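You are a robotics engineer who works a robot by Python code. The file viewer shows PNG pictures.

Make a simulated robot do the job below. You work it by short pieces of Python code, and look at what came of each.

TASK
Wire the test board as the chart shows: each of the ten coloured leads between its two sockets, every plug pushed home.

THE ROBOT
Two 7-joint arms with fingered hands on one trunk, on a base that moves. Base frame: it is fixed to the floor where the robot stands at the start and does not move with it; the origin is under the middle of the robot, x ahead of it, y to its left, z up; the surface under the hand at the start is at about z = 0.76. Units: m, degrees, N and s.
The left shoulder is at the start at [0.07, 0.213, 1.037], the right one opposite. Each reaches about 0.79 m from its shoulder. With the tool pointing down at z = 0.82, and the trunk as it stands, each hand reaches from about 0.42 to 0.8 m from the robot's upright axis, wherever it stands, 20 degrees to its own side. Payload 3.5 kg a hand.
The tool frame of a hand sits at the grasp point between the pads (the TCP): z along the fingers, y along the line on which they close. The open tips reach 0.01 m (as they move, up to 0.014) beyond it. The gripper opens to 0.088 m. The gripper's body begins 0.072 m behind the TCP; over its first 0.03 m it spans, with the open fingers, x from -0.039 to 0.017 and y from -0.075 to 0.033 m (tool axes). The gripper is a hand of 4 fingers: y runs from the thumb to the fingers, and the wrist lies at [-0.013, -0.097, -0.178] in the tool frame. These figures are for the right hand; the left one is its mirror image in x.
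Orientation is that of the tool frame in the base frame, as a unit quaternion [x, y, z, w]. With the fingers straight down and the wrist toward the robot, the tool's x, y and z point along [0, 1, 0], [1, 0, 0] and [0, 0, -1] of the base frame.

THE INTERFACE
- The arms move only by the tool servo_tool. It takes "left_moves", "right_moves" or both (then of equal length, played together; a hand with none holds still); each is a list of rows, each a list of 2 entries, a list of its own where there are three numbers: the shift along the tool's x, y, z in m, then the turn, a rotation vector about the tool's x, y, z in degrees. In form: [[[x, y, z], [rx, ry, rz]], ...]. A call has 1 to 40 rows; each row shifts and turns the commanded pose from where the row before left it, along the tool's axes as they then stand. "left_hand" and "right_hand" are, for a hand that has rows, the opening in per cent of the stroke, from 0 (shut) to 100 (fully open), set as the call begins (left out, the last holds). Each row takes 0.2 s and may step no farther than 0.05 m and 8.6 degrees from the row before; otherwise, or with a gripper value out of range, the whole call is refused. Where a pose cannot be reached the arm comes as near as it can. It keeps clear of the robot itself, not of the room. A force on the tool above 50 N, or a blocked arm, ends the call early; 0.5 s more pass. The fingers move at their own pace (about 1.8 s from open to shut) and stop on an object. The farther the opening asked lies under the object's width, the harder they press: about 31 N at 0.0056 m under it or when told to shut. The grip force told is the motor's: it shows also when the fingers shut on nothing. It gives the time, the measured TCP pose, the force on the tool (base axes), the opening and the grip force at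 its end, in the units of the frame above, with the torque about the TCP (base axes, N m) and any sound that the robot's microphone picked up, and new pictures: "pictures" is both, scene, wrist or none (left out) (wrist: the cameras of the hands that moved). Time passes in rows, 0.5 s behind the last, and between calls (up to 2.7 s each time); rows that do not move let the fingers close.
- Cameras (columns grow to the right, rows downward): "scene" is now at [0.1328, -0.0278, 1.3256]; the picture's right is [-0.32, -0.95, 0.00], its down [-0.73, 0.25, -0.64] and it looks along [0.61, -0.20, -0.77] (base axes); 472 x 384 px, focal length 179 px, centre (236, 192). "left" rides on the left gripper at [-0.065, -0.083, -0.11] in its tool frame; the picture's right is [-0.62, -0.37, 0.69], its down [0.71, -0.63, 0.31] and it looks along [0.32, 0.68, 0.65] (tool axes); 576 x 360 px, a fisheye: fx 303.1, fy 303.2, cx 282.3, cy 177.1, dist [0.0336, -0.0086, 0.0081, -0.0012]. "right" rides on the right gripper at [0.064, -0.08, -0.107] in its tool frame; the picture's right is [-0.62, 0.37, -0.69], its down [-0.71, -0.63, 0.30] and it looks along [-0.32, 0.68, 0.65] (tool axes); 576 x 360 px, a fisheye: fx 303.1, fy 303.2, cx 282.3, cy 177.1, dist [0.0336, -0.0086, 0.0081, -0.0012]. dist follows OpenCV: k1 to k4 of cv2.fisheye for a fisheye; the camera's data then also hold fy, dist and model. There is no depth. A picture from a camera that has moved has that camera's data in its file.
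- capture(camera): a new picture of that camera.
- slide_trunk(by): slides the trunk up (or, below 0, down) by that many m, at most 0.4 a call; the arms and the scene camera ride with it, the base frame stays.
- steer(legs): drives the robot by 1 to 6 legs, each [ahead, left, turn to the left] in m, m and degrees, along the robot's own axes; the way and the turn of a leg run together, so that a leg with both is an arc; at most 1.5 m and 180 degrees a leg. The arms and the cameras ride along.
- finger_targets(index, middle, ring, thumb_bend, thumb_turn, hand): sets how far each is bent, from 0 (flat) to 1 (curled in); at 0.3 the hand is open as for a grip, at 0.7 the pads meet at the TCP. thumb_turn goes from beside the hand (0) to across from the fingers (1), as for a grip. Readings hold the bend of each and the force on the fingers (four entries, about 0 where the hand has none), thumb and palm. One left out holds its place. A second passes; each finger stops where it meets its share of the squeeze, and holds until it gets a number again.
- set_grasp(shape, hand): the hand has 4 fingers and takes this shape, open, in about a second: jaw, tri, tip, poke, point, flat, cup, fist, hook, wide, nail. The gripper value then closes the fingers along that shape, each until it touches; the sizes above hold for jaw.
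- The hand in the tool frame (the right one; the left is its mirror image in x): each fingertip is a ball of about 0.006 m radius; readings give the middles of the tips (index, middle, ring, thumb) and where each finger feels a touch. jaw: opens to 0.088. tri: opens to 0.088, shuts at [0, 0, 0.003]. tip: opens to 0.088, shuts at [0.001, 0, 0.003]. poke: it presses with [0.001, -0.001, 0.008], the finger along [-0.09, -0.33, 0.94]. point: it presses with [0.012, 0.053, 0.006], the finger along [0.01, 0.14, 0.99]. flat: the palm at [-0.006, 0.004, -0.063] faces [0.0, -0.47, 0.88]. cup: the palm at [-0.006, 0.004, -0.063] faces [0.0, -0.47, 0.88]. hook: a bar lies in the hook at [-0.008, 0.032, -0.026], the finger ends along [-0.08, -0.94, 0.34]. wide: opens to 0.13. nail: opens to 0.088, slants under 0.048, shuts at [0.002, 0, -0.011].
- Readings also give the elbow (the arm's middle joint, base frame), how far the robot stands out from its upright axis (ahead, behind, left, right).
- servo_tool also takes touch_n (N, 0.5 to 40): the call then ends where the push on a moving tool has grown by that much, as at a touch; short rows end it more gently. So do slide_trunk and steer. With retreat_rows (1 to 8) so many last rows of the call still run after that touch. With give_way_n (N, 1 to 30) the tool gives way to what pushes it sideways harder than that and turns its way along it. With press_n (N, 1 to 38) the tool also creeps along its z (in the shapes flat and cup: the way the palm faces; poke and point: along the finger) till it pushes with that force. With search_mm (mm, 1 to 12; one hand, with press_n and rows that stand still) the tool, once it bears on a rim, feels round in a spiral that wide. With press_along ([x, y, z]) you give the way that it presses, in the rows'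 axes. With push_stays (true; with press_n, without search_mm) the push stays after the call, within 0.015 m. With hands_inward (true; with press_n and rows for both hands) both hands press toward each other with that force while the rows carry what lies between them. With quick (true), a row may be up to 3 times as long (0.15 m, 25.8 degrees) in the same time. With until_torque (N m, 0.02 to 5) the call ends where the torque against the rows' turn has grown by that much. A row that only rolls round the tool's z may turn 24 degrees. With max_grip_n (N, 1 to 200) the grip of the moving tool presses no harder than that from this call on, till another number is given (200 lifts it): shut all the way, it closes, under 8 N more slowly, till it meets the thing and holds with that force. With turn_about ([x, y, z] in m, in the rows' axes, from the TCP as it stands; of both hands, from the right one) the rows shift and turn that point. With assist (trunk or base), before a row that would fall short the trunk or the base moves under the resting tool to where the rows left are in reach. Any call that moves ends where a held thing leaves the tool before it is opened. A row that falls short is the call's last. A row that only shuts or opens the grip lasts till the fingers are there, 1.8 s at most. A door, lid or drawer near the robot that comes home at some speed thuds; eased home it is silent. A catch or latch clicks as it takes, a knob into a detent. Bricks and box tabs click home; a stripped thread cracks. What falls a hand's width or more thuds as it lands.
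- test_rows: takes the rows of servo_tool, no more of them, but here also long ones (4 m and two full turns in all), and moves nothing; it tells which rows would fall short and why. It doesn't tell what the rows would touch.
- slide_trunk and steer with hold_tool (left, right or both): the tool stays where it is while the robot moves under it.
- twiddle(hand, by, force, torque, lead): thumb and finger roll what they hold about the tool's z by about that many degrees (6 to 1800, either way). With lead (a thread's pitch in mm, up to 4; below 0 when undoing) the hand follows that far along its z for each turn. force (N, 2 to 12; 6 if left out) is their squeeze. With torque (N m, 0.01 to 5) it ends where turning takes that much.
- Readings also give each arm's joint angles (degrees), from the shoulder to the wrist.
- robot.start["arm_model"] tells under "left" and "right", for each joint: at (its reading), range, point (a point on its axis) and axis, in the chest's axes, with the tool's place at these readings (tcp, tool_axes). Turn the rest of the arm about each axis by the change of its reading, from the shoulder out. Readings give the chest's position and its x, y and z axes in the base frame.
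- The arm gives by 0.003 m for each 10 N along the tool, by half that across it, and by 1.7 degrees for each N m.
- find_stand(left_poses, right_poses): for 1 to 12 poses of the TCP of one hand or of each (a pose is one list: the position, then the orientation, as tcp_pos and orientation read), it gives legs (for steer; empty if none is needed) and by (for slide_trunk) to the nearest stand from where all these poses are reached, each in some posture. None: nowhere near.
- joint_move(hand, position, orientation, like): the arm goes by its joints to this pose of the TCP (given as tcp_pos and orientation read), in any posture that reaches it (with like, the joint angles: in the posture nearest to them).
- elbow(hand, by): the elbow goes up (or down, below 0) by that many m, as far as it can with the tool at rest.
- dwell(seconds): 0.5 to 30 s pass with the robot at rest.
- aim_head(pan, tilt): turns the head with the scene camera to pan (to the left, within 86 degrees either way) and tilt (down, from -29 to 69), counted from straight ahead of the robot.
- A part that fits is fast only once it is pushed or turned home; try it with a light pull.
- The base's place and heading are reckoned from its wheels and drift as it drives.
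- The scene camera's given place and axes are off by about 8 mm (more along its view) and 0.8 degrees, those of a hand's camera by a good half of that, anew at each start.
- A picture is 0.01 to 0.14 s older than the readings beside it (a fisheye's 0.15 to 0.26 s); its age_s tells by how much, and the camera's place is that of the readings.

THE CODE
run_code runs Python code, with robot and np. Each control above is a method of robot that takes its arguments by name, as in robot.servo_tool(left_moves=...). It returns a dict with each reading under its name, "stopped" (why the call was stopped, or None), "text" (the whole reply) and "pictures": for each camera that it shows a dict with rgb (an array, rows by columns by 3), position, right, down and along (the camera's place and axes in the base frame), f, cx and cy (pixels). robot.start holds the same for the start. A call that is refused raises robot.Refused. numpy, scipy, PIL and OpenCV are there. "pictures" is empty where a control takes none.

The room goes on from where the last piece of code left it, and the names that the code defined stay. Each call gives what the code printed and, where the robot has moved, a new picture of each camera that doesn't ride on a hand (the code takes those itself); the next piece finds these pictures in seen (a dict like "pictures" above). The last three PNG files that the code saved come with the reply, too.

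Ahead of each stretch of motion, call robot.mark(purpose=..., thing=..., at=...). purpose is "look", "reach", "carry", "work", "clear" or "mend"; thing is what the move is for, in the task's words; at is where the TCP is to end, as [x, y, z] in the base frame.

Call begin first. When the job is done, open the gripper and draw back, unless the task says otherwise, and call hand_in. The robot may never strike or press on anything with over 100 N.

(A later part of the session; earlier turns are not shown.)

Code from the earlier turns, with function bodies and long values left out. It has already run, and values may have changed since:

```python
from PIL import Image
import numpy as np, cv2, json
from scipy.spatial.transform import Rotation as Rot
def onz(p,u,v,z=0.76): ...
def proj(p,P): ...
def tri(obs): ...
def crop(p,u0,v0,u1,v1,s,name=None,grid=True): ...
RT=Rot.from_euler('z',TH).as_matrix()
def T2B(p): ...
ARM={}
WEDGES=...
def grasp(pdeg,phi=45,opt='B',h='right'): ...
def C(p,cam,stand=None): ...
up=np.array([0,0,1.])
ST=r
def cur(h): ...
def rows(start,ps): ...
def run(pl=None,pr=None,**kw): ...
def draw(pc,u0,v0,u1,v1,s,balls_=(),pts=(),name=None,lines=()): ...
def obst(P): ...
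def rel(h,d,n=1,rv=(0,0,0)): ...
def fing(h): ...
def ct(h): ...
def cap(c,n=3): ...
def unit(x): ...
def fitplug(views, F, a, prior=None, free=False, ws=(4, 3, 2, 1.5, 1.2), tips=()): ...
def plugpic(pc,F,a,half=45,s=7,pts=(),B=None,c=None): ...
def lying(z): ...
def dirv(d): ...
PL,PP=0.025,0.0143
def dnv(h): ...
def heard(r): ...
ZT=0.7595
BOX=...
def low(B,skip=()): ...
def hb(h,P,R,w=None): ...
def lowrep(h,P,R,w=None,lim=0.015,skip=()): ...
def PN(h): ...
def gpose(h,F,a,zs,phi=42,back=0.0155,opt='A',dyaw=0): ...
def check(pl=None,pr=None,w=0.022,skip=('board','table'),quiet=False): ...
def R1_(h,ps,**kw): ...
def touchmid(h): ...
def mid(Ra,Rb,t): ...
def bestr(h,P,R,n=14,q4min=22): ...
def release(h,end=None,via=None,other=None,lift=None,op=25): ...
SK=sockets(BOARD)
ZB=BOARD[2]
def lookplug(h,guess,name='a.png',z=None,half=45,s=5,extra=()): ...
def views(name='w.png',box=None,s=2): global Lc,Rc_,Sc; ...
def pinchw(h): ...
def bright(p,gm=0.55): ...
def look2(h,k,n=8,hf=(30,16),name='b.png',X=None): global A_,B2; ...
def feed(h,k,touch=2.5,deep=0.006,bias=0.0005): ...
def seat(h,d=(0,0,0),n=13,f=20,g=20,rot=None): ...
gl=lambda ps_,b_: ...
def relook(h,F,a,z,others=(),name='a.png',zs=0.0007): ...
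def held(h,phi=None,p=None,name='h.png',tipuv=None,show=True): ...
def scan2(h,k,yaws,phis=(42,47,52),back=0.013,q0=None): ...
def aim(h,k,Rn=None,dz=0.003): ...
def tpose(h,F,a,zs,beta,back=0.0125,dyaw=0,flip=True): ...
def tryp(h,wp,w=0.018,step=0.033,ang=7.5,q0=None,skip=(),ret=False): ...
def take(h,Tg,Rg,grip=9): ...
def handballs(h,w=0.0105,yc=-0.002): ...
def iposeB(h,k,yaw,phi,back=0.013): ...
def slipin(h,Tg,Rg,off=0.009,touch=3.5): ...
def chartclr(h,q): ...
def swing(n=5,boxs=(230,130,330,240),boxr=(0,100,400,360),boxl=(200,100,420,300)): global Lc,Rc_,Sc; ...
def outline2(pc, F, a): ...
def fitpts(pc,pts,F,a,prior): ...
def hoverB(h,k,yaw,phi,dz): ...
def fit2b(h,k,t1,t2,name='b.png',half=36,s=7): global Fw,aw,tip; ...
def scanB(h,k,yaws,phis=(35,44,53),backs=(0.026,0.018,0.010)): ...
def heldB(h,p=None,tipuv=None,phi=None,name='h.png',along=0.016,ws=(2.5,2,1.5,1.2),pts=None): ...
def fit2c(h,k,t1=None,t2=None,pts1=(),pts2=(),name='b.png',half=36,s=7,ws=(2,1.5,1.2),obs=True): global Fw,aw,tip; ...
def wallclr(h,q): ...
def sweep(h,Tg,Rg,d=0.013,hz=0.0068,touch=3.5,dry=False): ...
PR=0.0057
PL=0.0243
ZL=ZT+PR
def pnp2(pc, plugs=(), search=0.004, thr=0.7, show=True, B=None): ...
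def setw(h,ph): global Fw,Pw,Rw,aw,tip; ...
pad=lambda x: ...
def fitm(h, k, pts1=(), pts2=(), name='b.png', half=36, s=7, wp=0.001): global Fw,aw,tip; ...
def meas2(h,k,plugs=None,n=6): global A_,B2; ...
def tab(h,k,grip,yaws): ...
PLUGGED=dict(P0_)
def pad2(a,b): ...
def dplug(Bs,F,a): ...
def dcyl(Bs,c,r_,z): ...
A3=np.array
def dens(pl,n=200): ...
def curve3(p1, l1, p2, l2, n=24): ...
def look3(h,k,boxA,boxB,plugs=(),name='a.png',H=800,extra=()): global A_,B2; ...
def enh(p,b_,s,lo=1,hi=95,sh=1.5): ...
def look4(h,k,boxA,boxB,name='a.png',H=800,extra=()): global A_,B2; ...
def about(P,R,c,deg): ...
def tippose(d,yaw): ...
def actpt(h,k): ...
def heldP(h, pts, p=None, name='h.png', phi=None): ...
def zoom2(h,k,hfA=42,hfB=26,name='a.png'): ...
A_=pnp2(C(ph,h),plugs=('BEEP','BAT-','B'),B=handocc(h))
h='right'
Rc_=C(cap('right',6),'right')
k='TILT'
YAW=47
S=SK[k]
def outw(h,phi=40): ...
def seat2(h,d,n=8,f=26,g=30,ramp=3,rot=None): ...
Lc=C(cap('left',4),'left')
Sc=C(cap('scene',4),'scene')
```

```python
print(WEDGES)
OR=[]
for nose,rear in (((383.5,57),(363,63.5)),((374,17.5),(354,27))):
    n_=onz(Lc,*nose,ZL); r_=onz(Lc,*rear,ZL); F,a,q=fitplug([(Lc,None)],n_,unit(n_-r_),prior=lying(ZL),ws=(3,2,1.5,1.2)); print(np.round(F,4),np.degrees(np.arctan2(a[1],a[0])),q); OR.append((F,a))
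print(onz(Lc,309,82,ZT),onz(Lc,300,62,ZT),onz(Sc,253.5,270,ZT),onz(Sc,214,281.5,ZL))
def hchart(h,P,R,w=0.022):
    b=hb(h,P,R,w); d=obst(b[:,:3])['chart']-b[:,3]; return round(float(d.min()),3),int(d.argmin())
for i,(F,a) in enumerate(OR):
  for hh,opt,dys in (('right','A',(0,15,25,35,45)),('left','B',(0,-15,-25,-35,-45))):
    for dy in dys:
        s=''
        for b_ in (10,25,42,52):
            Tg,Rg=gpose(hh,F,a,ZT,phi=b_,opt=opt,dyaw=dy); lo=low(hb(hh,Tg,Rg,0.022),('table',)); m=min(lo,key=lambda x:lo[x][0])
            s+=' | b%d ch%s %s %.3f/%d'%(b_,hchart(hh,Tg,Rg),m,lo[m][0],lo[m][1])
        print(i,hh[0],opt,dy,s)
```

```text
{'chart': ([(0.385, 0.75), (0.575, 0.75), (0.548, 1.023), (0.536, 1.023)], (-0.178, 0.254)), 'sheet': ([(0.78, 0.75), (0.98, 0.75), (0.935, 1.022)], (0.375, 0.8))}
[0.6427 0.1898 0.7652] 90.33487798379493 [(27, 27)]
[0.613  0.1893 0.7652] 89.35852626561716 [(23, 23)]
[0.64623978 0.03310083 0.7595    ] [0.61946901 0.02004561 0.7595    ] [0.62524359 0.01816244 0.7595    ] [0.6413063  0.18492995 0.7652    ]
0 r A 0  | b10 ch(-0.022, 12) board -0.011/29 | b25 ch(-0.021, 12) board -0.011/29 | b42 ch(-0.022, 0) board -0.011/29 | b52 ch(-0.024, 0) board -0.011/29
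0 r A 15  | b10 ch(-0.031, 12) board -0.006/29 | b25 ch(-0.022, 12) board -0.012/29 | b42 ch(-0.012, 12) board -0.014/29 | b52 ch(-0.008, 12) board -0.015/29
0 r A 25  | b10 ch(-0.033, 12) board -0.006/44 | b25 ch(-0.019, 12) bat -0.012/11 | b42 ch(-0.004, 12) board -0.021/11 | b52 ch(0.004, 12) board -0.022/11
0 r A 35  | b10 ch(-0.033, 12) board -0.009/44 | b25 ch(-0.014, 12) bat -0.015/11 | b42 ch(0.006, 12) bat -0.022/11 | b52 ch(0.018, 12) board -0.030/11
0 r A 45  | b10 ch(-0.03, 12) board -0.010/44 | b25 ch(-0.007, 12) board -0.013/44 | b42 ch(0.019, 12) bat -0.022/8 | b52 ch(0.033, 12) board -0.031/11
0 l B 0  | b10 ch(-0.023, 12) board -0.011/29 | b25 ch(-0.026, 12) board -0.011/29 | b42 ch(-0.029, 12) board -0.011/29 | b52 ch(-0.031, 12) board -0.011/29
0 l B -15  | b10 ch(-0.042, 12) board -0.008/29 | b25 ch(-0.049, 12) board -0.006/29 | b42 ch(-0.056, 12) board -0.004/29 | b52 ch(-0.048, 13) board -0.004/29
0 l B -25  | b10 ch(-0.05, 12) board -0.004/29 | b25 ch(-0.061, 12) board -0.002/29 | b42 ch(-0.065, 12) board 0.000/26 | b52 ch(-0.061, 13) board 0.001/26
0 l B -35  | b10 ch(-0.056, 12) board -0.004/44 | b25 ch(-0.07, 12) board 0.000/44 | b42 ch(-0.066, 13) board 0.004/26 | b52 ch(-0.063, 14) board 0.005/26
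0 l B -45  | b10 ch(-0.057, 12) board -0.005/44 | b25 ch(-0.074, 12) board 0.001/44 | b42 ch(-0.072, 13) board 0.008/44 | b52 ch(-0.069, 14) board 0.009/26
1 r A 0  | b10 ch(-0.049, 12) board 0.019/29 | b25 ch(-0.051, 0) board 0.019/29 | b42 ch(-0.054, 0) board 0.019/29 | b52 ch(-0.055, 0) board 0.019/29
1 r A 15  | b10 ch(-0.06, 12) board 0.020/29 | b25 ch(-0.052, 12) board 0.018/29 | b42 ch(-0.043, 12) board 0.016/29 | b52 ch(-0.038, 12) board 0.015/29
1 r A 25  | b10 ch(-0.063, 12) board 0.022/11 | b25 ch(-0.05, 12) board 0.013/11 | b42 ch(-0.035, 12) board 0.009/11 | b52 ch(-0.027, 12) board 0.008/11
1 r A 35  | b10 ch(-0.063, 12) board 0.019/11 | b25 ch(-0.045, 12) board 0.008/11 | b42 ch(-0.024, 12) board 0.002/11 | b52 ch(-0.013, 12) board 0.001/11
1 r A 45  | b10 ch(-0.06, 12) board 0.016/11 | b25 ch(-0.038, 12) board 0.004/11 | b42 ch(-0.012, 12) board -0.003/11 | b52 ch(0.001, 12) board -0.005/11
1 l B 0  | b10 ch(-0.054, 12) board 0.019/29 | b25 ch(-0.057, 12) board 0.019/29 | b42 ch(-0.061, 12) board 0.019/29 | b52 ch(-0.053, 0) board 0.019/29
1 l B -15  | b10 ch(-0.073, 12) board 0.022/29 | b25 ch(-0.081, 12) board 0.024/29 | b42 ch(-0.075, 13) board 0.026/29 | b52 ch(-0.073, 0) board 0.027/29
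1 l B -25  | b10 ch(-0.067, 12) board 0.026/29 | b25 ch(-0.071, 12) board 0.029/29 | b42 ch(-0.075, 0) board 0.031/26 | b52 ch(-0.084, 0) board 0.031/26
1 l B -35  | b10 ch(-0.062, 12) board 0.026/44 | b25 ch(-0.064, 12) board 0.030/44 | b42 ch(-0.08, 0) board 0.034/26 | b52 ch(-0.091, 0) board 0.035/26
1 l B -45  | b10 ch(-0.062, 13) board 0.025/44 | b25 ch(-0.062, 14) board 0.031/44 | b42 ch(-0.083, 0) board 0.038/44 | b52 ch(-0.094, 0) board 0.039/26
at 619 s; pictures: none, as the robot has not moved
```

```python
print(np.round(cur('left')[1],2),ARM['left']['rng'].tolist())
for i,(F,a) in enumerate(OR):
    for dy in (0,20,30,40,50):
        s=''
        for b_ in (-35,-20,-5,10,25):
            Tg,Rg=gpose('left',F,a,ZT,phi=b_,opt='A',dyaw=dy,back=0.013); lo=low(hb('left',Tg,Rg,0.022),('table',)); m=min(lo,key=lambda x:lo[x][0]); c,q=bestr('left',Tg,Rg,n=10,q4min=10)
            s+='\n     b%d ch%s %s %.3f/%d arm %.3f %s'%(b_,hchart('left',Tg,Rg),m,lo[m][0],lo[m][1],c,None if q is None else np.round(q))
        print(i,dy,s)
```

```text
[[ 0.61 -0.5   0.62]
 [-0.36 -0.86 -0.35]
 [ 0.71 -0.01 -0.7 ]] [[-66.0, 170.0], [-23.0, 147.0], [-147.0, 147.0], [2.0, 144.0], [-84.0, 84.0], [-115.0, 115.0], [-172.0, 172.0]]
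0 0 
     b-35 ch(0.028, 29) board -0.010/17 arm 0.104 [ 65.   7.  60.  57.  44. -44. 139.]
     b-20 ch(0.028, 29) board -0.010/17 arm 0.105 [  79.  -15.    3.   60.  -32.  -47. -149.]
     b-5 ch(0.029, 29) board -0.010/17 arm 0.079 [ 69. -16.  43.  42.  55. -50. 158.]
     b10 ch(0.029, 29) board -0.010/20 arm -1.000 None
     b25 ch(0.029, 29) board -0.010/20 arm -1.000 None
0 20 
     b-35 ch(0.024, 29) sonar2 -0.002/12 arm 0.080 [ 56.  20.  77.  72.  41. -25. 150.]
     b-20 ch(0.027, 29) board 0.001/17 arm 0.092 [  81.  -14.   -0.   69.  -39.  -28. -135.]
     b-5 ch(0.029, 29) board 0.000/17 arm 0.103 [  80.  -18.    2.   62.  -30.  -41. -125.]
     b10 ch(0.032, 29) board -0.005/20 arm -1.000 None
     b25 ch(0.034, 29) board -0.011/20 arm -1.000 None
0 30 
     b-35 ch(0.024, 29) strip 0.001/17 arm 0.066 [ 54.  25.  78.  79.  33. -17. 158.]
     b-20 ch(0.027, 29) strip 0.001/17 arm 0.083 [  82.  -12.    1.   74.  -39.  -20. -131.]
     b-5 ch(0.031, 29) strip 0.001/17 arm 0.099 [  81.   -8.   20.   69.   -8.  -37. -136.]
     b10 ch(0.034, 29) board 0.001/20 arm 0.097 [  77.  -16.   14.   54.   -8.  -54. -121.]
     b25 ch(0.038, 29) bat -0.007/5 arm -1.000 None
0 40 
     b-35 ch(0.025, 9) strip 0.004/17 arm 0.052 [  79.   -8.   -2.   81.  -50.    0. -142.]
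     b-20 ch(0.029, 29) strip 0.004/17 arm 0.073 [  82.  -17.   -8.   77.  -47.   -7. -121.]
     b-5 ch(0.034, 29) strip 0.003/17 arm 0.094 [  83.  -15.    3.   71.  -32.  -26. -113.]
     b10 ch(0.038, 29) strip 0.003/17 arm 0.105 [  77.  -11.   20.   59.   -3.  -48. -119.]
     b25 ch(0.043, 26) bat -0.007/5 arm 0.063 [  66.  -18.   14.   32.   -5.  -72. -106.]
0 50 
     b-35 ch(0.023, 9) redmod 0.006/12 arm 0.038 [  78.  -17.  -14.   84.  -59.   18. -131.]
     b-20 ch(0.032, 29) strip 0.008/17 arm 0.061 [  77.   10.   33.   86.   -7.   -9. -146.]
     b-5 ch(0.037, 29) strip 0.007/17 arm 0.086 [  84.  -12.    5.   75.  -31.  -19. -109.]
     b10 ch(0.043, 29) board 0.002/39 arm 0.110 [  78.   -6.   26.   64.   -0.  -41. -116.]
     b25 ch(0.047, 26) bat -0.009/7 arm 0.082 [  69.  -14.   20.   41.   -1.  -64. -104.]
1 0 
     b-35 ch(-0.001, 29) sonar2 0.000/12 arm 0.075 [  77.  -11.    2.   67.  -41.  -38. -161.]
     b-20 ch(-0.001, 29) board 0.020/17 arm 0.076 [  81.  -16.    7.   69.  -25.  -41. -156.]
     b-5 ch(-0.001, 29) board 0.020/20 arm 0.076 [ 69. -11.  50.  54.  56. -40. 161.]
     b10 ch(-0.001, 29) board 0.020/17 arm -1.000 None
     b25 ch(-0.001, 29) bat 0.015/2 arm -1.000 None
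1 20 
     b-35 ch(-0.006, 29) sonar2 0.020/12 arm 0.052 [ 55.  23.  76.  79.  38. -20. 152.]
     b-20 ch(-0.003, 29) board 0.023/17 arm 0.063 [  83.  -14.    2.   77.  -35.  -24. -141.]
     b-5 ch(-0.001, 29) board 0.023/17 arm 0.074 [ 61.   2.  75.  59.  64. -20. 167.]
     b10 ch(0.002, 29) bat 0.020/2 arm -1.000 None
     b25 ch(0.004, 29) bat 0.006/2 arm -1.000 None
1 30 
     b-35 ch(-0.006, 29) redmod 0.007/12 arm 0.038 [ 53.  27.  76.  85.  31. -13. 159.]
     b-20 ch(-0.003, 29) board 0.027/17 arm 0.054 [  83.  -14.    1.   81.  -38.  -15. -135.]
     b-5 ch(0.001, 29) board 0.027/17 arm 0.070 [  83.  -18.    3.   74.  -30.  -29. -121.]
     b10 ch(0.004, 29) bat 0.022/2 arm 0.085 [  79.  -19.   11.   63.  -14.  -47. -117.]
     b25 ch(0.008, 29) bat 0.005/2 arm -1.000 None
1 40 
     b-35 ch(-0.005, 29) redmod 0.006/12 arm 0.024 [  79.   -7.    0.   87.  -48.    3. -147.]
     b-20 ch(-0.001, 29) board 0.032/17 arm 0.044 [  84.  -12.    2.   85.  -37.   -7. -131.]
     b-5 ch(0.004, 29) board 0.032/17 arm 0.064 [  84.  -17.    2.   78.  -32.  -21. -115.]
     b10 ch(0.008, 29) bat 0.024/4 arm 0.084 [  80.  -18.    5.   65.  -25.  -40. -103.]
     b25 ch(0.012, 29) bat 0.005/4 arm 0.077 [  71.  -18.   15.   47.   -3.  -63. -108.]
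1 50 
     b-35 ch(-0.007, 9) redmod 0.009/12 arm 0.009 [  78.  -18.  -13.   89.  -59.   20. -136.]
     b-20 ch(0.002, 29) redmod 0.034/12 arm 0.033 [  77.   11.   33.   92.   -6.   -4. -148.]
     b-5 ch(0.007, 29) strip 0.037/17 arm 0.057 [  85.  -15.    3.   82.  -32.  -13. -109.]
     b10 ch(0.013, 29) board 0.025/4 arm 0.081 [  79.   -6.   27.   71.    1.  -35. -118.]
     b25 ch(0.016, 26) bat 0.007/4 arm 0.087 [  73.  -13.   22.   53.    0.  -56. -106.]
at 619 s; pictures: none, as the robot has not moved
```

```python
F,a=OR[0]
for dy,b_ in ((35,-10),(35,-18),(40,-10),(40,0),(32,-15)):
    Tg,Rg=gpose('left',F,a,ZT,phi=b_,opt='A',dyaw=dy,back=0.0125)
    B_=hb('left',Tg,Rg,0.027); tw=OR[1]; d=B_[:,:3]-tw[0]; s_=np.clip(d@tw[1],-0.033,0); dd=np.linalg.norm(d-np.outer(s_,tw[1]),axis=1)-B_[:,3]-PR
    print(dy,b_,hchart('left',Tg,Rg,0.027),lowrep('left',Tg,Rg,0.027,lim=0.012),'twin',round(dd.min(),4),dd.argmin())
    P,R=cur('left'); tryp('left',[(P,R),(A3([0.67,0.205,0.86]),mid(R,Rg,0.7)),(Tg+0.045*up,Rg),(Tg,Rg)],w=0.027)
P,R=cur('right')
for tgt,Rt in (((0.82,-0.16,0.86),grasp(100,40,'A')),((0.83,-0.15,0.86),grasp(90,30,'A')),((0.83,-0.15,0.87),grasp(80,25,'A'))):
    ps,Q=tryp('right',[(P,R),(P+A3([-0.012,-0.025,0.035]),R),(A3(tgt),Rt)],ret=True); t_,Rc=ct('right'); cp=A3(tgt)+Rt@t_; print(np.round(cp,3))
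    pc=dict(Rc_); pc['position']=cp; pc['right'],pc['down'],pc['along']=(Rt@Rc).T; print(np.round(proj(pc,A3([[0.76,-0.08,0.80],[0.76,-0.08,0.85],[0.815,-0.08,0.80]]))))
```

```text
35 -10 (0.029, 29) {'board': (0.01, 16), 'table': (-0.001, 17), 'strip': (-0.0, 17)} twin -0.0031 26
9 rows {'chart': 0.036} {'board': 0.01, 'table': -0.001, 'strip': -0.0} end [  82.  -20.   -9.   69.  -45.  -21. -112.] lim [ 68.   1. 133.  41.  18.  94.  30.] dq 10 
35 -18 (0.027, 29) {'board': (0.01, 16), 'table': (-0.001, 17), 'strip': (-0.0, 17)} twin -0.0036 26
9 rows {'chart': 0.034} {'board': 0.01, 'table': -0.001, 'strip': -0.0} end [  81.  -20.  -12.   73.  -50.  -11. -118.] lim [ 69.   1. 133.  41.  17.  99.  29.] dq 8 
40 -10 (0.03, 29) {'table': (-0.001, 17), 'strip': (0.002, 17)} twin -0.0025 26
9 rows {'chart': 0.037} {'board': 0.012, 'table': -0.001, 'strip': 0.002} end [  82.  -20.   -9.   72.  -45.  -16. -109.] lim [ 68.   1. 134.  41.  18.  99.  31.] dq 9 
40 0 (0.033, 29) {'board': (0.01, 39), 'table': (-0.001, 17), 'strip': (0.001, 17)} twin -0.0019 26
10 rows {'chart': 0.04} {'board': 0.01, 'table': -0.001, 'strip': 0.001} end [  80.  -20.   -6.   64.  -42.  -29. -100.] lim [ 66.   1. 134.  41.  18.  86.  31.] dq 11 
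32 -15 (0.027, 29) {'board': (0.009, 16), 'table': (-0.001, 17), 'strip': (-0.001, 17)} twin -0.0036 26
9 rows {'chart': 0.034} {'board': 0.009, 'table': -0.001, 'strip': -0.001} end [  81.  -20.  -10.   70.  -48.  -18. -117.] lim [ 69.   1. 133.  42.  17.  97.  30.] dq 9 
10 rows {'chart': 0.047, 'rwall': 0.071} {'TILT': 0.007} end [ 68.  42.  31.  34. -49. -39. -14.] lim [ 83.  57. 112.  32.  35.  72. 153.] dq 15 
[ 0.745 -0.193  0.983]
[[112. 279.]
 [ 83. 237.]
 [168. 226.]]
9 rows {'chart': 0.049} {'TILT': 0.007} end [ 90.  43.  14.  67. -32. -12. -26.] lim [ 78.  57. 112.  55.  52.  72. 146.] dq 9 
[ 0.75  -0.148  0.984]
[[ 93. 309.]
 [ 66. 280.]
 [144. 241.]]
8 rows {'chart': 0.049} {'TILT': 0.007} end [ 99.  44.  14.  81. -19.   2. -27.] lim [ 71.  57. 112.  54.  65.  72. 145.] dq 8 
[ 0.754 -0.124  0.994]
[[ 94. 333.]
 [ 73. 318.]
 [132. 256.]]
at 619 s; pictures: none, as the robot has not moved
```

```python
im=draw(Lc,330,80,470,140,9,name='a.png')
for uv in ((408.5,113.5),(435,115)): print(np.round(onz(Lc,*uv,ZT+0.004),4))
print(np.round(onz(Lc,349,105,ZB),4),np.round(onz(Lc,384,99,ZT),4))
Tg,Rg=gpose('left',F,a,ZT,phi=-10,opt='A',dyaw=36,back=0.014); B_=hb('left',Tg,Rg,0.026); print(np.round(B_[[15,16,17,18,19,20,24,25,26,27,28,29]],4))
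```

```text
[0.6836 0.2053 0.7635]
[0.6841 0.2311 0.7635]
[0.6709 0.1816 0.7959] [0.6733 0.1738 0.7595]
[[0.6581 0.187  0.7661 0.006 ]
 [0.6645 0.1919 0.767  0.0075]
 [0.6708 0.1967 0.7679 0.009 ]
 [0.6708 0.1967 0.7679 0.009 ]
 [0.6694 0.1986 0.7812 0.009 ]
 [0.668  0.2005 0.7945 0.009 ]
 [0.628  0.1647 0.7654 0.0055]
 [0.6223 0.1615 0.7701 0.0065]
 [0.6165 0.1583 0.7748 0.0075]
 [0.6165 0.1583 0.7748 0.0075]
 [0.6127 0.1593 0.7834 0.008 ]
 [0.6089 0.1602 0.792  0.0085]]
at 619 s; pictures: a.png
```

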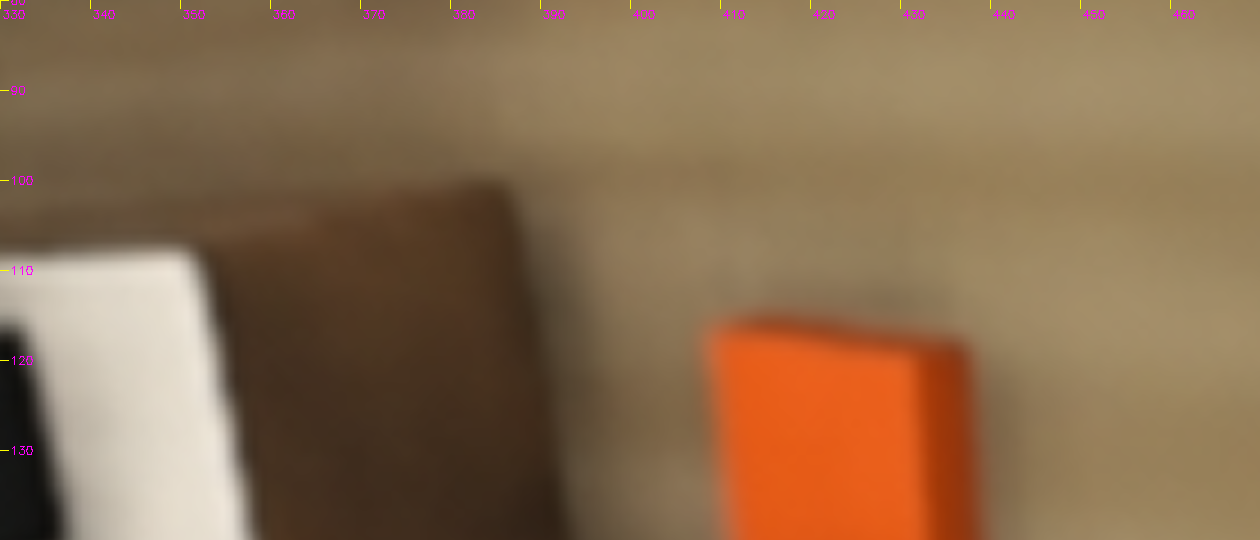

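```python
BOX['strip']=[0.684,0.78,0.204,0.228,0.766]
P,R=cur('right'); Rt=grasp(92,33,'A'); end=(A3([0.83,-0.155,0.86]),Rt)
pr=release('right',end,[(P+A3([-0.014,-0.035,0.042]),mid(R,Rt,0.15))])
P,R=cur('left'); pl=tryp('left',[(P,R),(A3([0.67,0.205,0.86]),mid(R,Rg,0.7)),(Tg+0.04*up,Rg)],w=0.027,step=0.014,ang=5)
pl,pr=pad2(pl,pr); check(pl,pr)
t=robot.test_rows(left_moves=rows(cur('left'),pl),right_moves=rows(cur('right'),pr))['text']; print(t[:200])
if t.startswith('every'):
    robot.mark(purpose='reach',thing='orange plug',at=list(T2B(Tg)))
    r=run(pl,pr,right_hand=25,left_hand=30); fing('left')
    out,pcO=lookplug('left',OR,name='a.png',half=45,s=4); Rc_=C(cap('right'),'right'); Image.fromarray(Rc_['rgb']).save('b.png')
```

```text
t 619.6 stopped None base [0.3424, 0.1115, -18.5] chest [0.3423, 0.11, 1.2614]
right T [ 0.8565 -0.0265  0.7982] F [-1.7, -2.0, 8.5] w 0.0031 gf 30.0 q [75.0, 31.7, 36.1, 81.2, -16.0, 42.8, -1.1] elbT [ 0.595 -0.169  1.172]
  err right [ -0.3  -0.2 -10. ] [0.  0.4 0.4]
right ff [28.3, 0.0, 0.1, 0.0, 28.3, 0.1] tips [0.0027, 0.005, -0.0099] [0.005, -0.014, -0.0114] ['right_touch: [[0.0021, 0.0006, -0.0065], -, -, [0.0033, -0.0094, -0.0068]]']
13 rows {'chart': 0.04} {'board': 0.013} end [  91.  -22.   -8.   81.  -47.  -17. -111.] lim [ 67.   1. 134.  40.  17.  98.  29.] dq 5 
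left 13 rows; near: {'chart': 0.04} end q [  91.  -22.   -8.   81.  -47.  -17. -111.] 
right 13 rows; near: {'chart': 0.049, 'sTILT': 0.01, 'mCAM': 0.009, 'TILT': 0.003} end q [ 88.  44.  15.  62. -36. -17. -24.] 
arm gap 0.189
every row is in reach
left fingertips at the last pose, as now bent (base frame): [[0.648, -0.014, 0.806], [0.668, -0.01, 0.836], [0.675, -0.021, 0.846], [0.681, -0.002, 0.807]]
right fingertips at th
t 623.0 stopped None base [0.3423, 0.1115, -18.5] chest [0.342, 0.1084, 1.2647]
left T [0.6436 0.1728 0.7964] F [0.3, -0.2, -0.3] w 0.0259 gf 0.0 q [92.2, -12.8, 6.3, 84.3, -31.2, -21.7, -122.2] elbT [0.661 0.328 1.244]
right T [ 0.8294 -0.1531  0.8559] F [-0.1, 0.8, -0.3] w 0.0221 gf 0.1 q [87.7, 43.3, 14.4, 63.5, -36.2, -16.1, -24.5] elbT [ 0.566 -0.224  1.23 ]
  err left [0.  1.4 1. ] [-0.2  0.3  0.1]
  err right [-0.6  1.9 -4.1] [-0.1  0.4 -0. ]
left ff [0.0, 0.0, 0.0, 0.0, 0.0, 0.0] tips [-0.0012, 0.0194, -0.0101] [-0.0012, -0.0186, -0.0118] []
[0.6429 0.19   0.7652] yaw 89.7 [(26, 26)]
[0.6128 0.1899 0.7652] yaw 89.9 [(27, 27)]
at 623 s; pictures: scene, a.png, b.png
```

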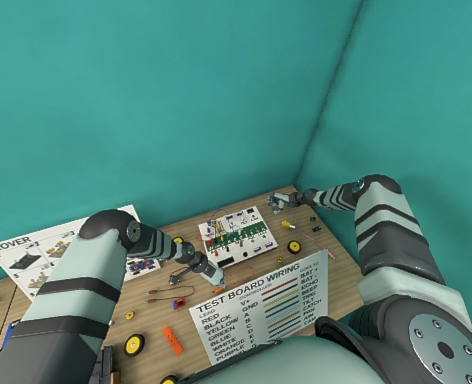

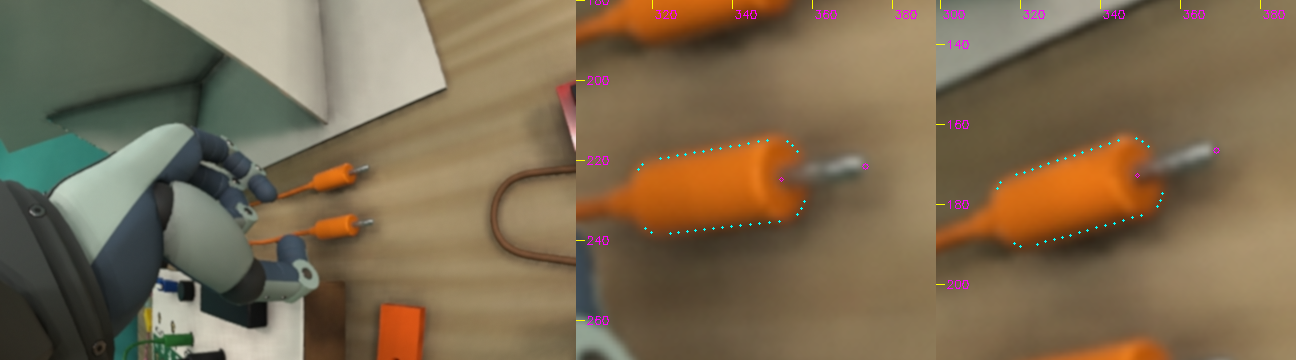

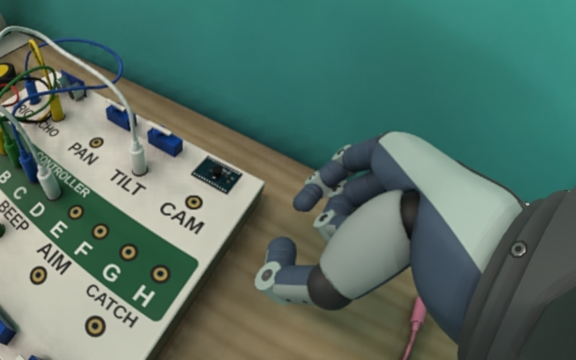

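```python
h='left'; F,a=out[0]; Tg,Rg=gpose(h,F,a,ZT,phi=-10,opt='A',dyaw=36,back=0.0138); Tg=Tg-0.0016*Rg[:,1]
ok=take(h,Tg,Rg,grip=7)
p=cap(h); Image.fromarray(np.hstack([p['rgb'],crop(p,230,150,350,270,3)])).save('a.png')
```

```text
t 625.6 stopped stopped in row 10 (left hand): the force on the tool changed by as much as was asked; the commanded pose now lies on the row's line, as far along as the tool got base [0.3423, 0.1115, -18.5] chest [0.3419, 0.1079, 1.2647]
left T [0.6452 0.1702 0.7564] F [0.3, -0.1, 1.9] w 0.0258 gf 0.0 q [84.0, -13.0, 5.0, 74.6, -30.5, -24.1, -122.7] elbT [0.655 0.325 1.205]
  err left [ 0.3 -2.6  9. ] [ 0.   0.  -0.2]
touch z of pinch 0.7667 vs plan 0.7657
left ff [2.2, 0.0, 0.1, 0.0, 0.1, 0.0] tips [-0.0016, 0.0191, -0.0098] [-0.0012, -0.0186, -0.0118] ['left_touch: [[-0.0045, 0.018, -0.0051], -, -, -]']
t 627.8 stopped None base [0.3423, 0.1115, -18.5] chest [0.3416, 0.108, 1.2647]
left T [0.6449 0.1699 0.7556] F [0.1, -0.3, 3.1] w 0.0091 gf 7.1 q [83.8, -13.1, 5.0, 74.3, -30.5, -24.1, -122.8] elbT [0.653 0.327 1.202]
  err left [-0.2 -0.3 -0.8] [-0.  -0.1 -0.1]
left ff [7.4, 0.1, 0.1, 0.0, 5.4, 0.0] tips [-0.0033, 0.0085, -0.0113] [-0.002, -0.0117, -0.0119] ['left_touch: [[-0.0032, 0.005, -0.0076], -, -, [-0.0046, -0.0076, -0.0123]]']
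at 628 s; pictures: scene, a.png
```

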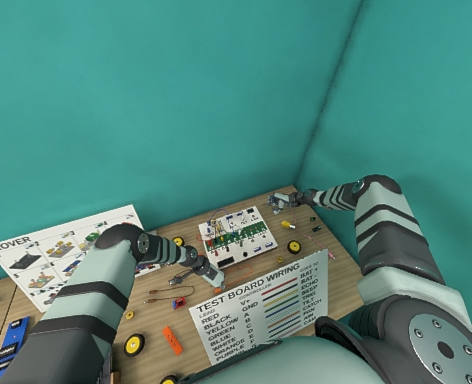

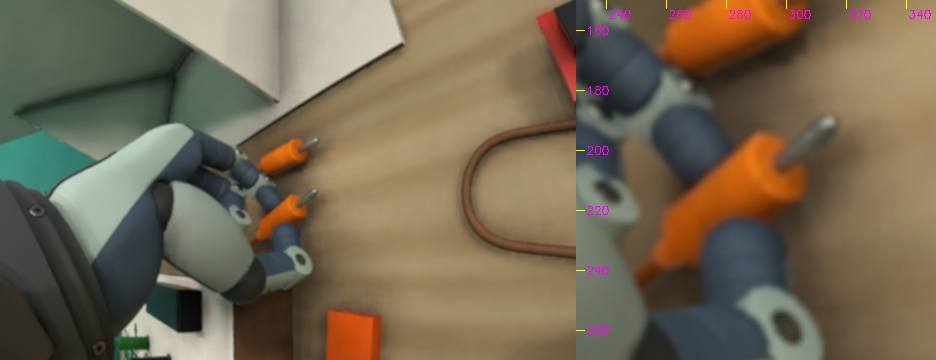

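```python
robot.mark(purpose='carry',thing='orange lead to the board',at=list(T2B([0.695,-0.088,1.17])))
r=R1_(h,rel(h,0.018*up,3)); fing(h)
def rollR(R,deg): return R@Rot.from_rotvec([np.radians(deg),0,0]).as_matrix()
P,R=cur(h)
for pin,b_,ro,tg in ((180,0,0,(0.695,-0.085,1.18)),(180,0,-20,(0.695,-0.085,1.18)),(160,-10,-20,(0.70,-0.06,1.18)),(160,0,-30,(0.70,-0.06,1.18))):
    Rt=rollR(grasp(pin,b_,'A',h),ro); print(np.round(Rt[:,2],2))
    wp=[(P,R),(A3([0.65,0.175,0.92]),mid(R,Rt,0.15)),(A3([0.645,0.15,1.12]),mid(R,Rt,0.55)),(A3([0.645,0.03,1.19]),mid(R,Rt,0.85)),(A3(tg),Rt)]
    ps=tryp(h,wp,step=0.026,w=0.008); print('   ',robot.test_rows(left_moves=rows(cur(h),ps))['text'][:120].split('\n')[0])
```

```text
t 629.5 stopped None base [0.3423, 0.1115, -18.5] chest [0.3419, 0.108, 1.2647]
left T [0.6432 0.1718 0.7732] F [-0.8, 0.5, 0.0] w 0.0079 gf 3.6 q [87.5, -13.3, 5.1, 78.7, -31.1, -23.0, -122.6] elbT [0.658 0.326 1.223]
  err left [-1.7  1.9 -0.4] [0.1 0.1 0.1]
left ff [2.5, 0.1, 0.1, 0.0, 2.6, 0.0] tips [-0.0034, 0.0079, -0.0101] [-0.0017, -0.0133, -0.0113] ['left_touch: [[-0.0008, 0.0038, -0.0087], -, -, [-0.004, -0.0074, -0.0112]]']
[ 0.  0. -1.]
25 rows {'chart': 0.04} {'board': 0.009} end [133. -22.  55.  66.   5. -38. -46.] lim [16.  1. 92. 27. 51. 77. 50.] dq 12 
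    every row is in reach
[-0.   -0.34 -0.94]
25 rows {'chart': 0.04} {'board': 0.009} end [135. -17.  42.  82. -24. -13. -38.] lim [ 22.   6. 105.  25.  46.  90.  50.] dq 7 
    every row is in reach
[ 0.04 -0.38 -0.93]
25 rows {'chart': 0.04} {'board': 0.008} end [129. -13.  40.  77. -34. -26. -59.] lim [ 25.  10. 107.  29.  43.  84.  50.] dq 8 
    every row is in reach
[-0.17 -0.47 -0.87]
25 rows {'chart': 0.04} {'board': 0.008} end [118.  -9.  44.  71. -38. -32. -55.] lim [ 32.  10. 103.  33.  41.  79.  50.] dq 8 
    every row is in reach
at 630 s; pictures: scene
```

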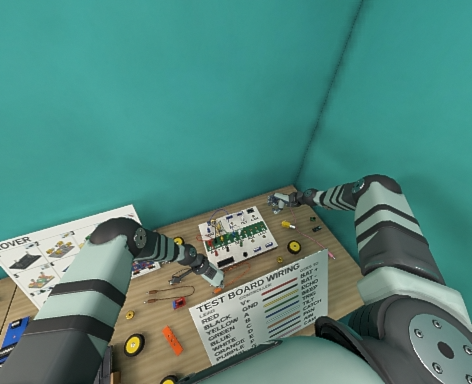

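```python
Rt=rollR(grasp(165,3,'A',h),-24); tg=(0.698,-0.065,1.18)
wp=[(P,R),(A3([0.65,0.175,0.92]),mid(R,Rt,0.15)),(A3([0.64,0.15,1.12]),mid(R,Rt,0.5)),(A3([0.64,0.04,1.19]),mid(R,Rt,0.8)),(A3([0.665,-0.035,1.19]),mid(R,Rt,0.95)),(A3(tg),Rt)]
ps=tryp(h,wp,step=0.024,w=0.008); check(ps,None); t=robot.test_rows(left_moves=rows(cur(h),ps))['text']
if t.startswith('every'):
    r=R1_(h,ps+[ps[-1]]*2,left_hand=0,max_grip_n=11); fing(h)
    swing(boxs=(190,150,330,290),boxr=(0,100,260,360),boxl=(100,0,576,360))
```

```text
27 rows {'chart': 0.04} {'board': 0.008} end [123. -12.  43.  73. -33. -30. -48.] lim [ 28.  10. 104.  31.  43.  80.  50.] dq 7 
left 27 rows; near: {'chart': 0.04} end q [123. -12.  43.  73. -33. -30. -48.] 
arm gap 0.123
t 635.5 stopped None base [0.3423, 0.1115, -18.5] chest [0.3417, 0.1076, 1.2647]
left T [ 0.6976 -0.0653  1.1792] F [-0.3, 0.5, 0.8] w 0.0065 gf 4.6 q [123.8, -11.6, 43.0, 73.6, -33.3, -29.4, -48.4] elbT [0.619 0.321 1.405]
  err left [-0.4 -0.3 -0.8] [-0.1 -0.3 -0.4]
left ff [4.2, 0.0, 0.1, 0.0, 4.0, 0.1] tips [-0.0034, 0.0081, -0.0106] [-0.0017, -0.0133, -0.0113] ['left_touch: [[-0.0014, 0.0037, -0.0084], -, -, [-0.004, -0.008, -0.0109]]']
at 637 s; pictures: scene, a.png
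```

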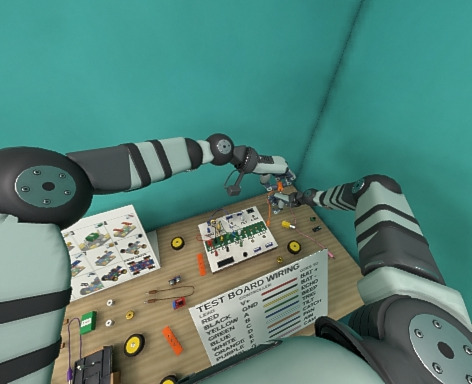

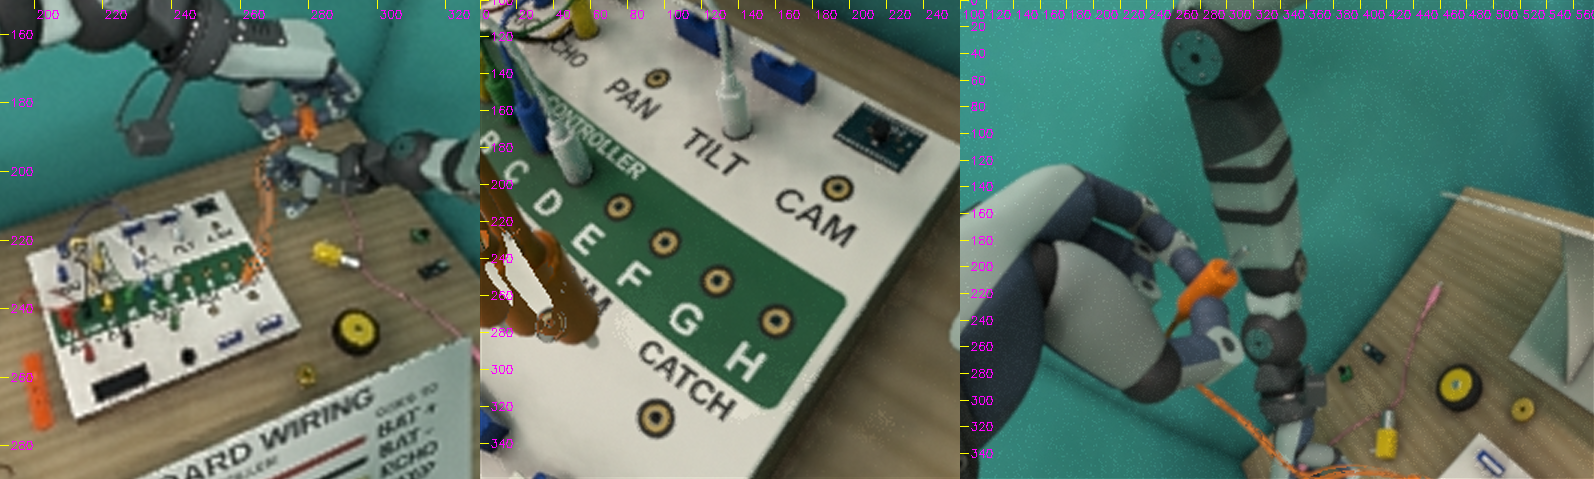

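```python
X,e=tri([(Sc,261.5,229),(Rc_,26,258)]); print(X,e)
print(tri([(Sc,261,231),(Rc_,34,278)]))
Sc=C(cap('scene',1),'scene'); Rc_=C(cap('right',1),'right')
Image.fromarray(np.hstack([crop(Sc,240,200,290,250,10)[:499],crop(Rc_,0,200,100,300,5)[:499]])).save('a.png')
```

```text
[ 0.73938356 -0.06333095  0.86774917] [array([-0., -0.]), array([-0.,  0.])]
(array([ 0.73662452, -0.06269779,  0.85284049]), [array([0.3, 0.3]), array([ 0.7, -3.2])])
at 638 s; pictures: a.png
```

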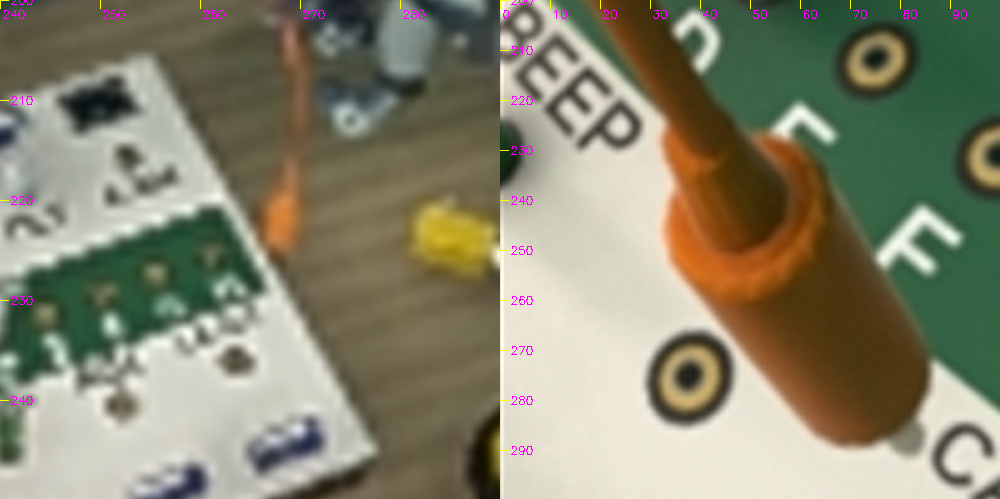

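```python
def blob(p,box,test):
    x=p['rgb'].astype(float)[box[1]:box[3],box[0]:box[2]]; m=test(x).astype(np.uint8); dt=cv2.distanceTransform(np.pad(m,1),cv2.DIST_L2,5)[1:-1,1:-1]
    if dt.max()==0: return None
    w=(dt>0.7*dt.max())*dt; yy,xx=np.mgrid[:m.shape[0],:m.shape[1]]; return (xx*w).sum()/w.sum()+box[0],(yy*w).sum()/w.sum()+box[1]
org=lambda x:(x[...,0]>1.45*x[...,1])&(x[...,0]>2.0*x[...,2])&(x[...,0]>70)
Xs=[]
for i in range(14):
    a_=C(cap('scene',1),'scene'); b_=C(cap('right',1),'right'); u1=blob(a_,(245,212,290,245),org); u2=blob(b_,(0,170,200,360),org)
    if u1 and u2: X,e=tri([(a_,*u1),(b_,*u2)]); Xs.append(X); print(np.round(X,3),np.round(u2),e[0])
print(np.mean(Xs,0))
```

```text
[ 0.745 -0.091  0.897] [ 47. 253.] [-0.2 -0.2]
[ 0.745 -0.091  0.897] [ 47. 252.] [-0.2 -0.3]
[ 0.745 -0.092  0.897] [ 48. 254.] [-0.2 -0.2]
[ 0.745 -0.091  0.897] [ 46. 251.] [-0.2 -0.3]
[ 0.745 -0.091  0.897] [ 47. 252.] [-0.2 -0.3]
[ 0.745 -0.091  0.897] [ 47. 252.] [-0.2 -0.2]
[ 0.745 -0.092  0.899] [ 47. 252.] [-0.1 -0.1]
[ 0.745 -0.091  0.897] [ 46. 252.] [-0.2 -0.2]
[ 0.745 -0.091  0.897] [ 47. 252.] [-0.2 -0.2]
[ 0.745 -0.091  0.897] [ 46. 252.] [-0.2 -0.2]
[ 0.746 -0.092  0.9  ] [ 46. 251.] [0. 0.]
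[ 0.745 -0.091  0.897] [ 46. 251.] [-0.2 -0.3]
[ 0.745 -0.091  0.897] [ 47. 252.] [-0.2 -0.2]
[ 0.745 -0.091  0.897] [ 47. 253.] [-0.2 -0.2]
[ 0.74484344 -0.09142537  0.8975104 ]
at 638 s; pictures: none, as the robot has not moved
```

```python
P,R=cur(h); Rt=rollR(grasp(135,0,'A',h),-12); tg=(0.72,0.14,0.955)
robot.mark(purpose='carry',thing='lay the orange lead\'s free plug on the board',at=list(T2B(tg)))
wp=[(P,R),(A3([0.72,-0.072,1.125]),R),(A3([0.723,-0.062,1.095]),R),(A3([0.726,-0.025,1.05]),mid(R,Rt,0.2)),(A3([0.728,0.05,0.99]),mid(R,Rt,0.6)),(A3(tg),Rt)]
ps=tryp(h,wp,step=0.016,w=0.008); check(ps,None); t=robot.test_rows(left_moves=rows(cur(h),ps))['text']; print(t[:50])
if t.startswith('every'):
    r=R1_(h,ps); fing(h); views('w.png',box=(190,170,300,280))
```

```text
23 rows {} {} end [101.  -6.  14.  66. -50. -52. -84.] lim [ 49.   8. 104.  59.  34.  63.  88.] dq 3 
left 23 rows; near: {} end q [101.  -6.  14.  66. -50. -52. -84.] 
arm gap 0.125
every row is in reach
left fingertips at the last 
t 643.3 stopped None base [0.3423, 0.1115, -18.5] chest [0.3445, 0.1085, 1.265]
left T [0.7193 0.1401 0.9573] F [-0.1, 0.3, -1.0] w 0.0064 gf 4.8 q [102.4, -6.7, 12.6, 67.9, -51.8, -50.3, -83.3] elbT [0.664 0.354 1.301]
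  err left [-0.7  0.1  2.3] [-0.1  0.4  0.6]
left ff [4.1, 0.0, 0.0, 0.1, 4.1, 0.0] tips [-0.0034, 0.0081, -0.0106] [-0.0017, -0.0133, -0.0113] ['left_touch: [[-0.0025, 0.0036, -0.0085], -, -, [-0.0036, -0.0078, -0.011]]']
at 644 s; pictures: scene, w.png
```

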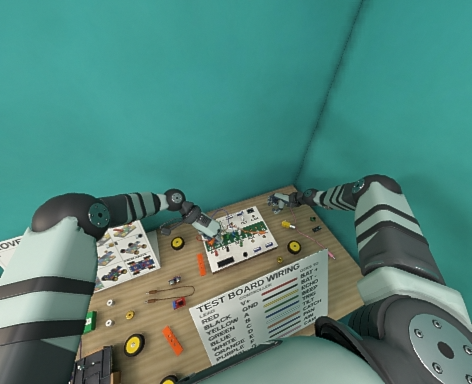

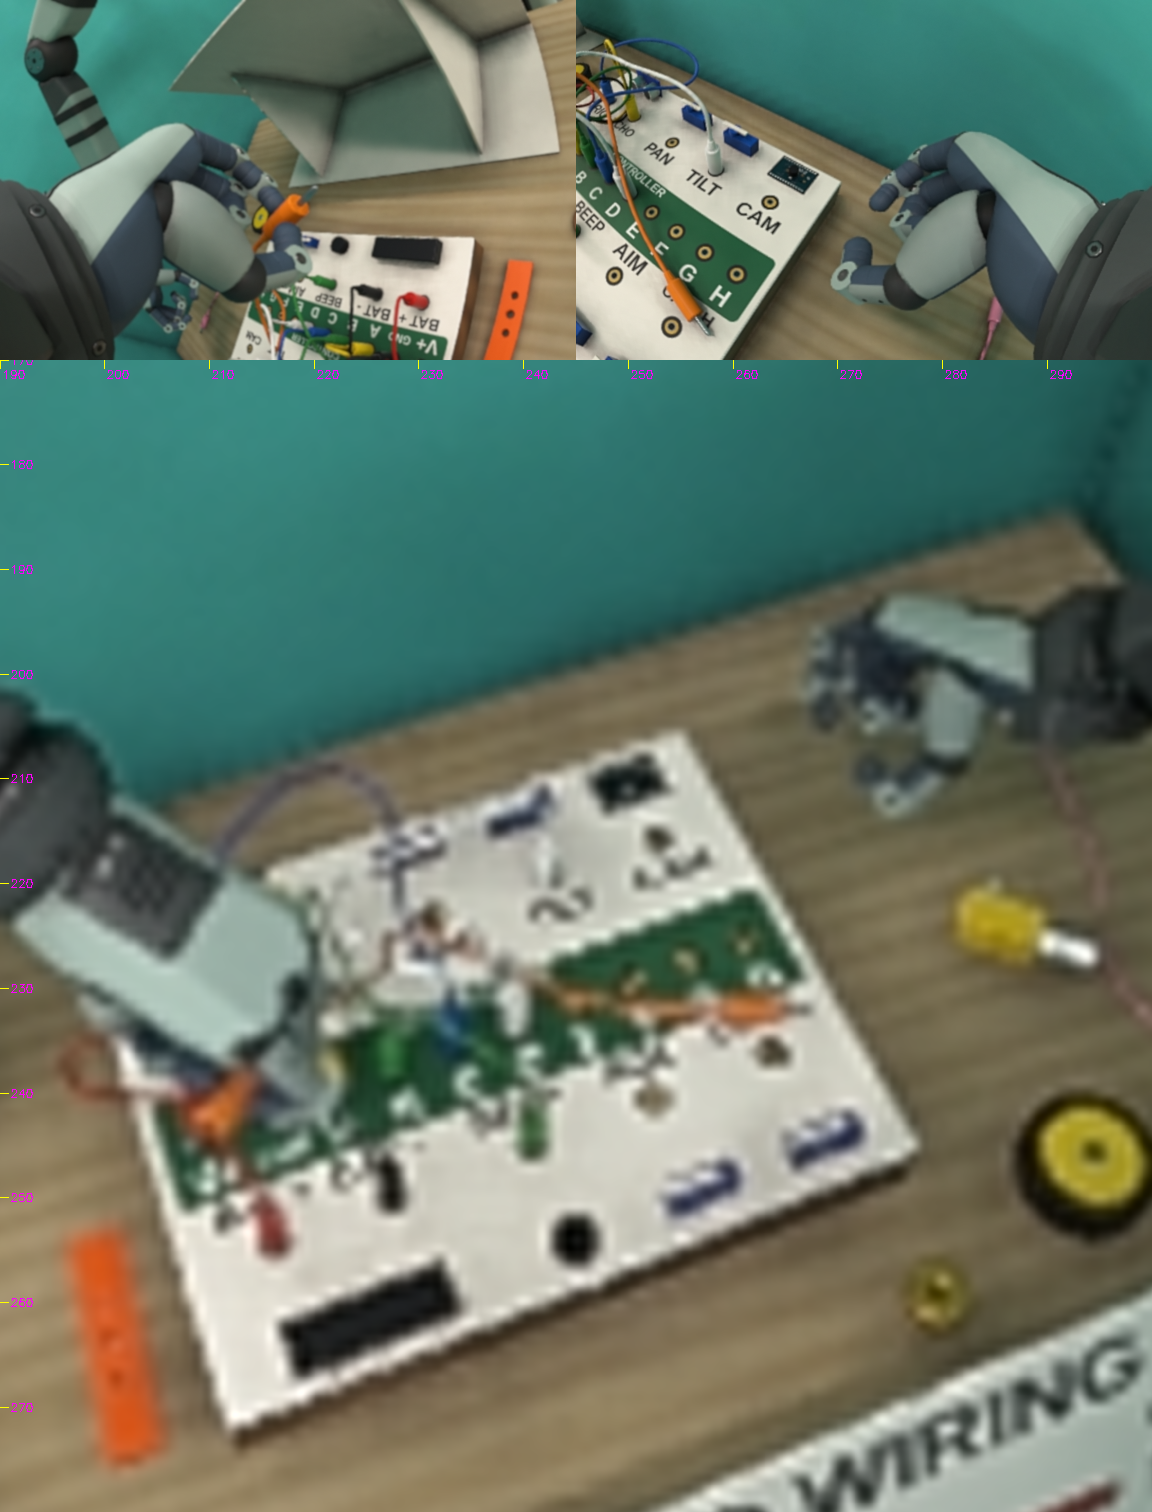

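```python
h='right'; ph=cap(h,5); pc=pnp2(C(ph,h),('TILT',)); z=ZB+PR
r0=onz(pc,98,283,z); t0=onz(pc,135,333,z); print(r0,t0,np.linalg.norm(t0-r0)); a=unit(t0-r0); F=t0-PP*a
def resting(F,a): return [(min(F[2]+PP*a[2]-0.0018,F[2]-PR*np.sqrt(1-a[2]**2))-ZB)/0.0003]
F,a,q=fitplug([(pc,None)],F,a,prior=resting,ws=(3,2,1.5,1.2),tips=[(pc,135.5,334)]); print(F,np.degrees(np.arctan2(a[1],a[0])),a[2],q)
Image.fromarray(np.hstack([plugpic(pc,F,a,40,8,pts=[F-PL*a,F-(PL+.0085)*a])[:639],enh(pc,(75,265,155,345),8)[:639]])).save('a.png'); pcO2=pc
```

```text
pnp2 ['E', 'F', 'G', 'H', 'AIM', 'CATCH', 'PAN', 'CAM'] [-1.6 -0.9  0.2] [ 0.2  -0.36 -0.22]
[ 0.7598248 -0.0651261  0.8016192] [ 0.74876363 -0.10412172  0.8016192 ] 0.04053403383888477
[ 0.75167437 -0.08933156  0.80158135] -107.85058171385724 -0.05121690926140257 [(24, 24)]
at 644 s; pictures: a.png
```

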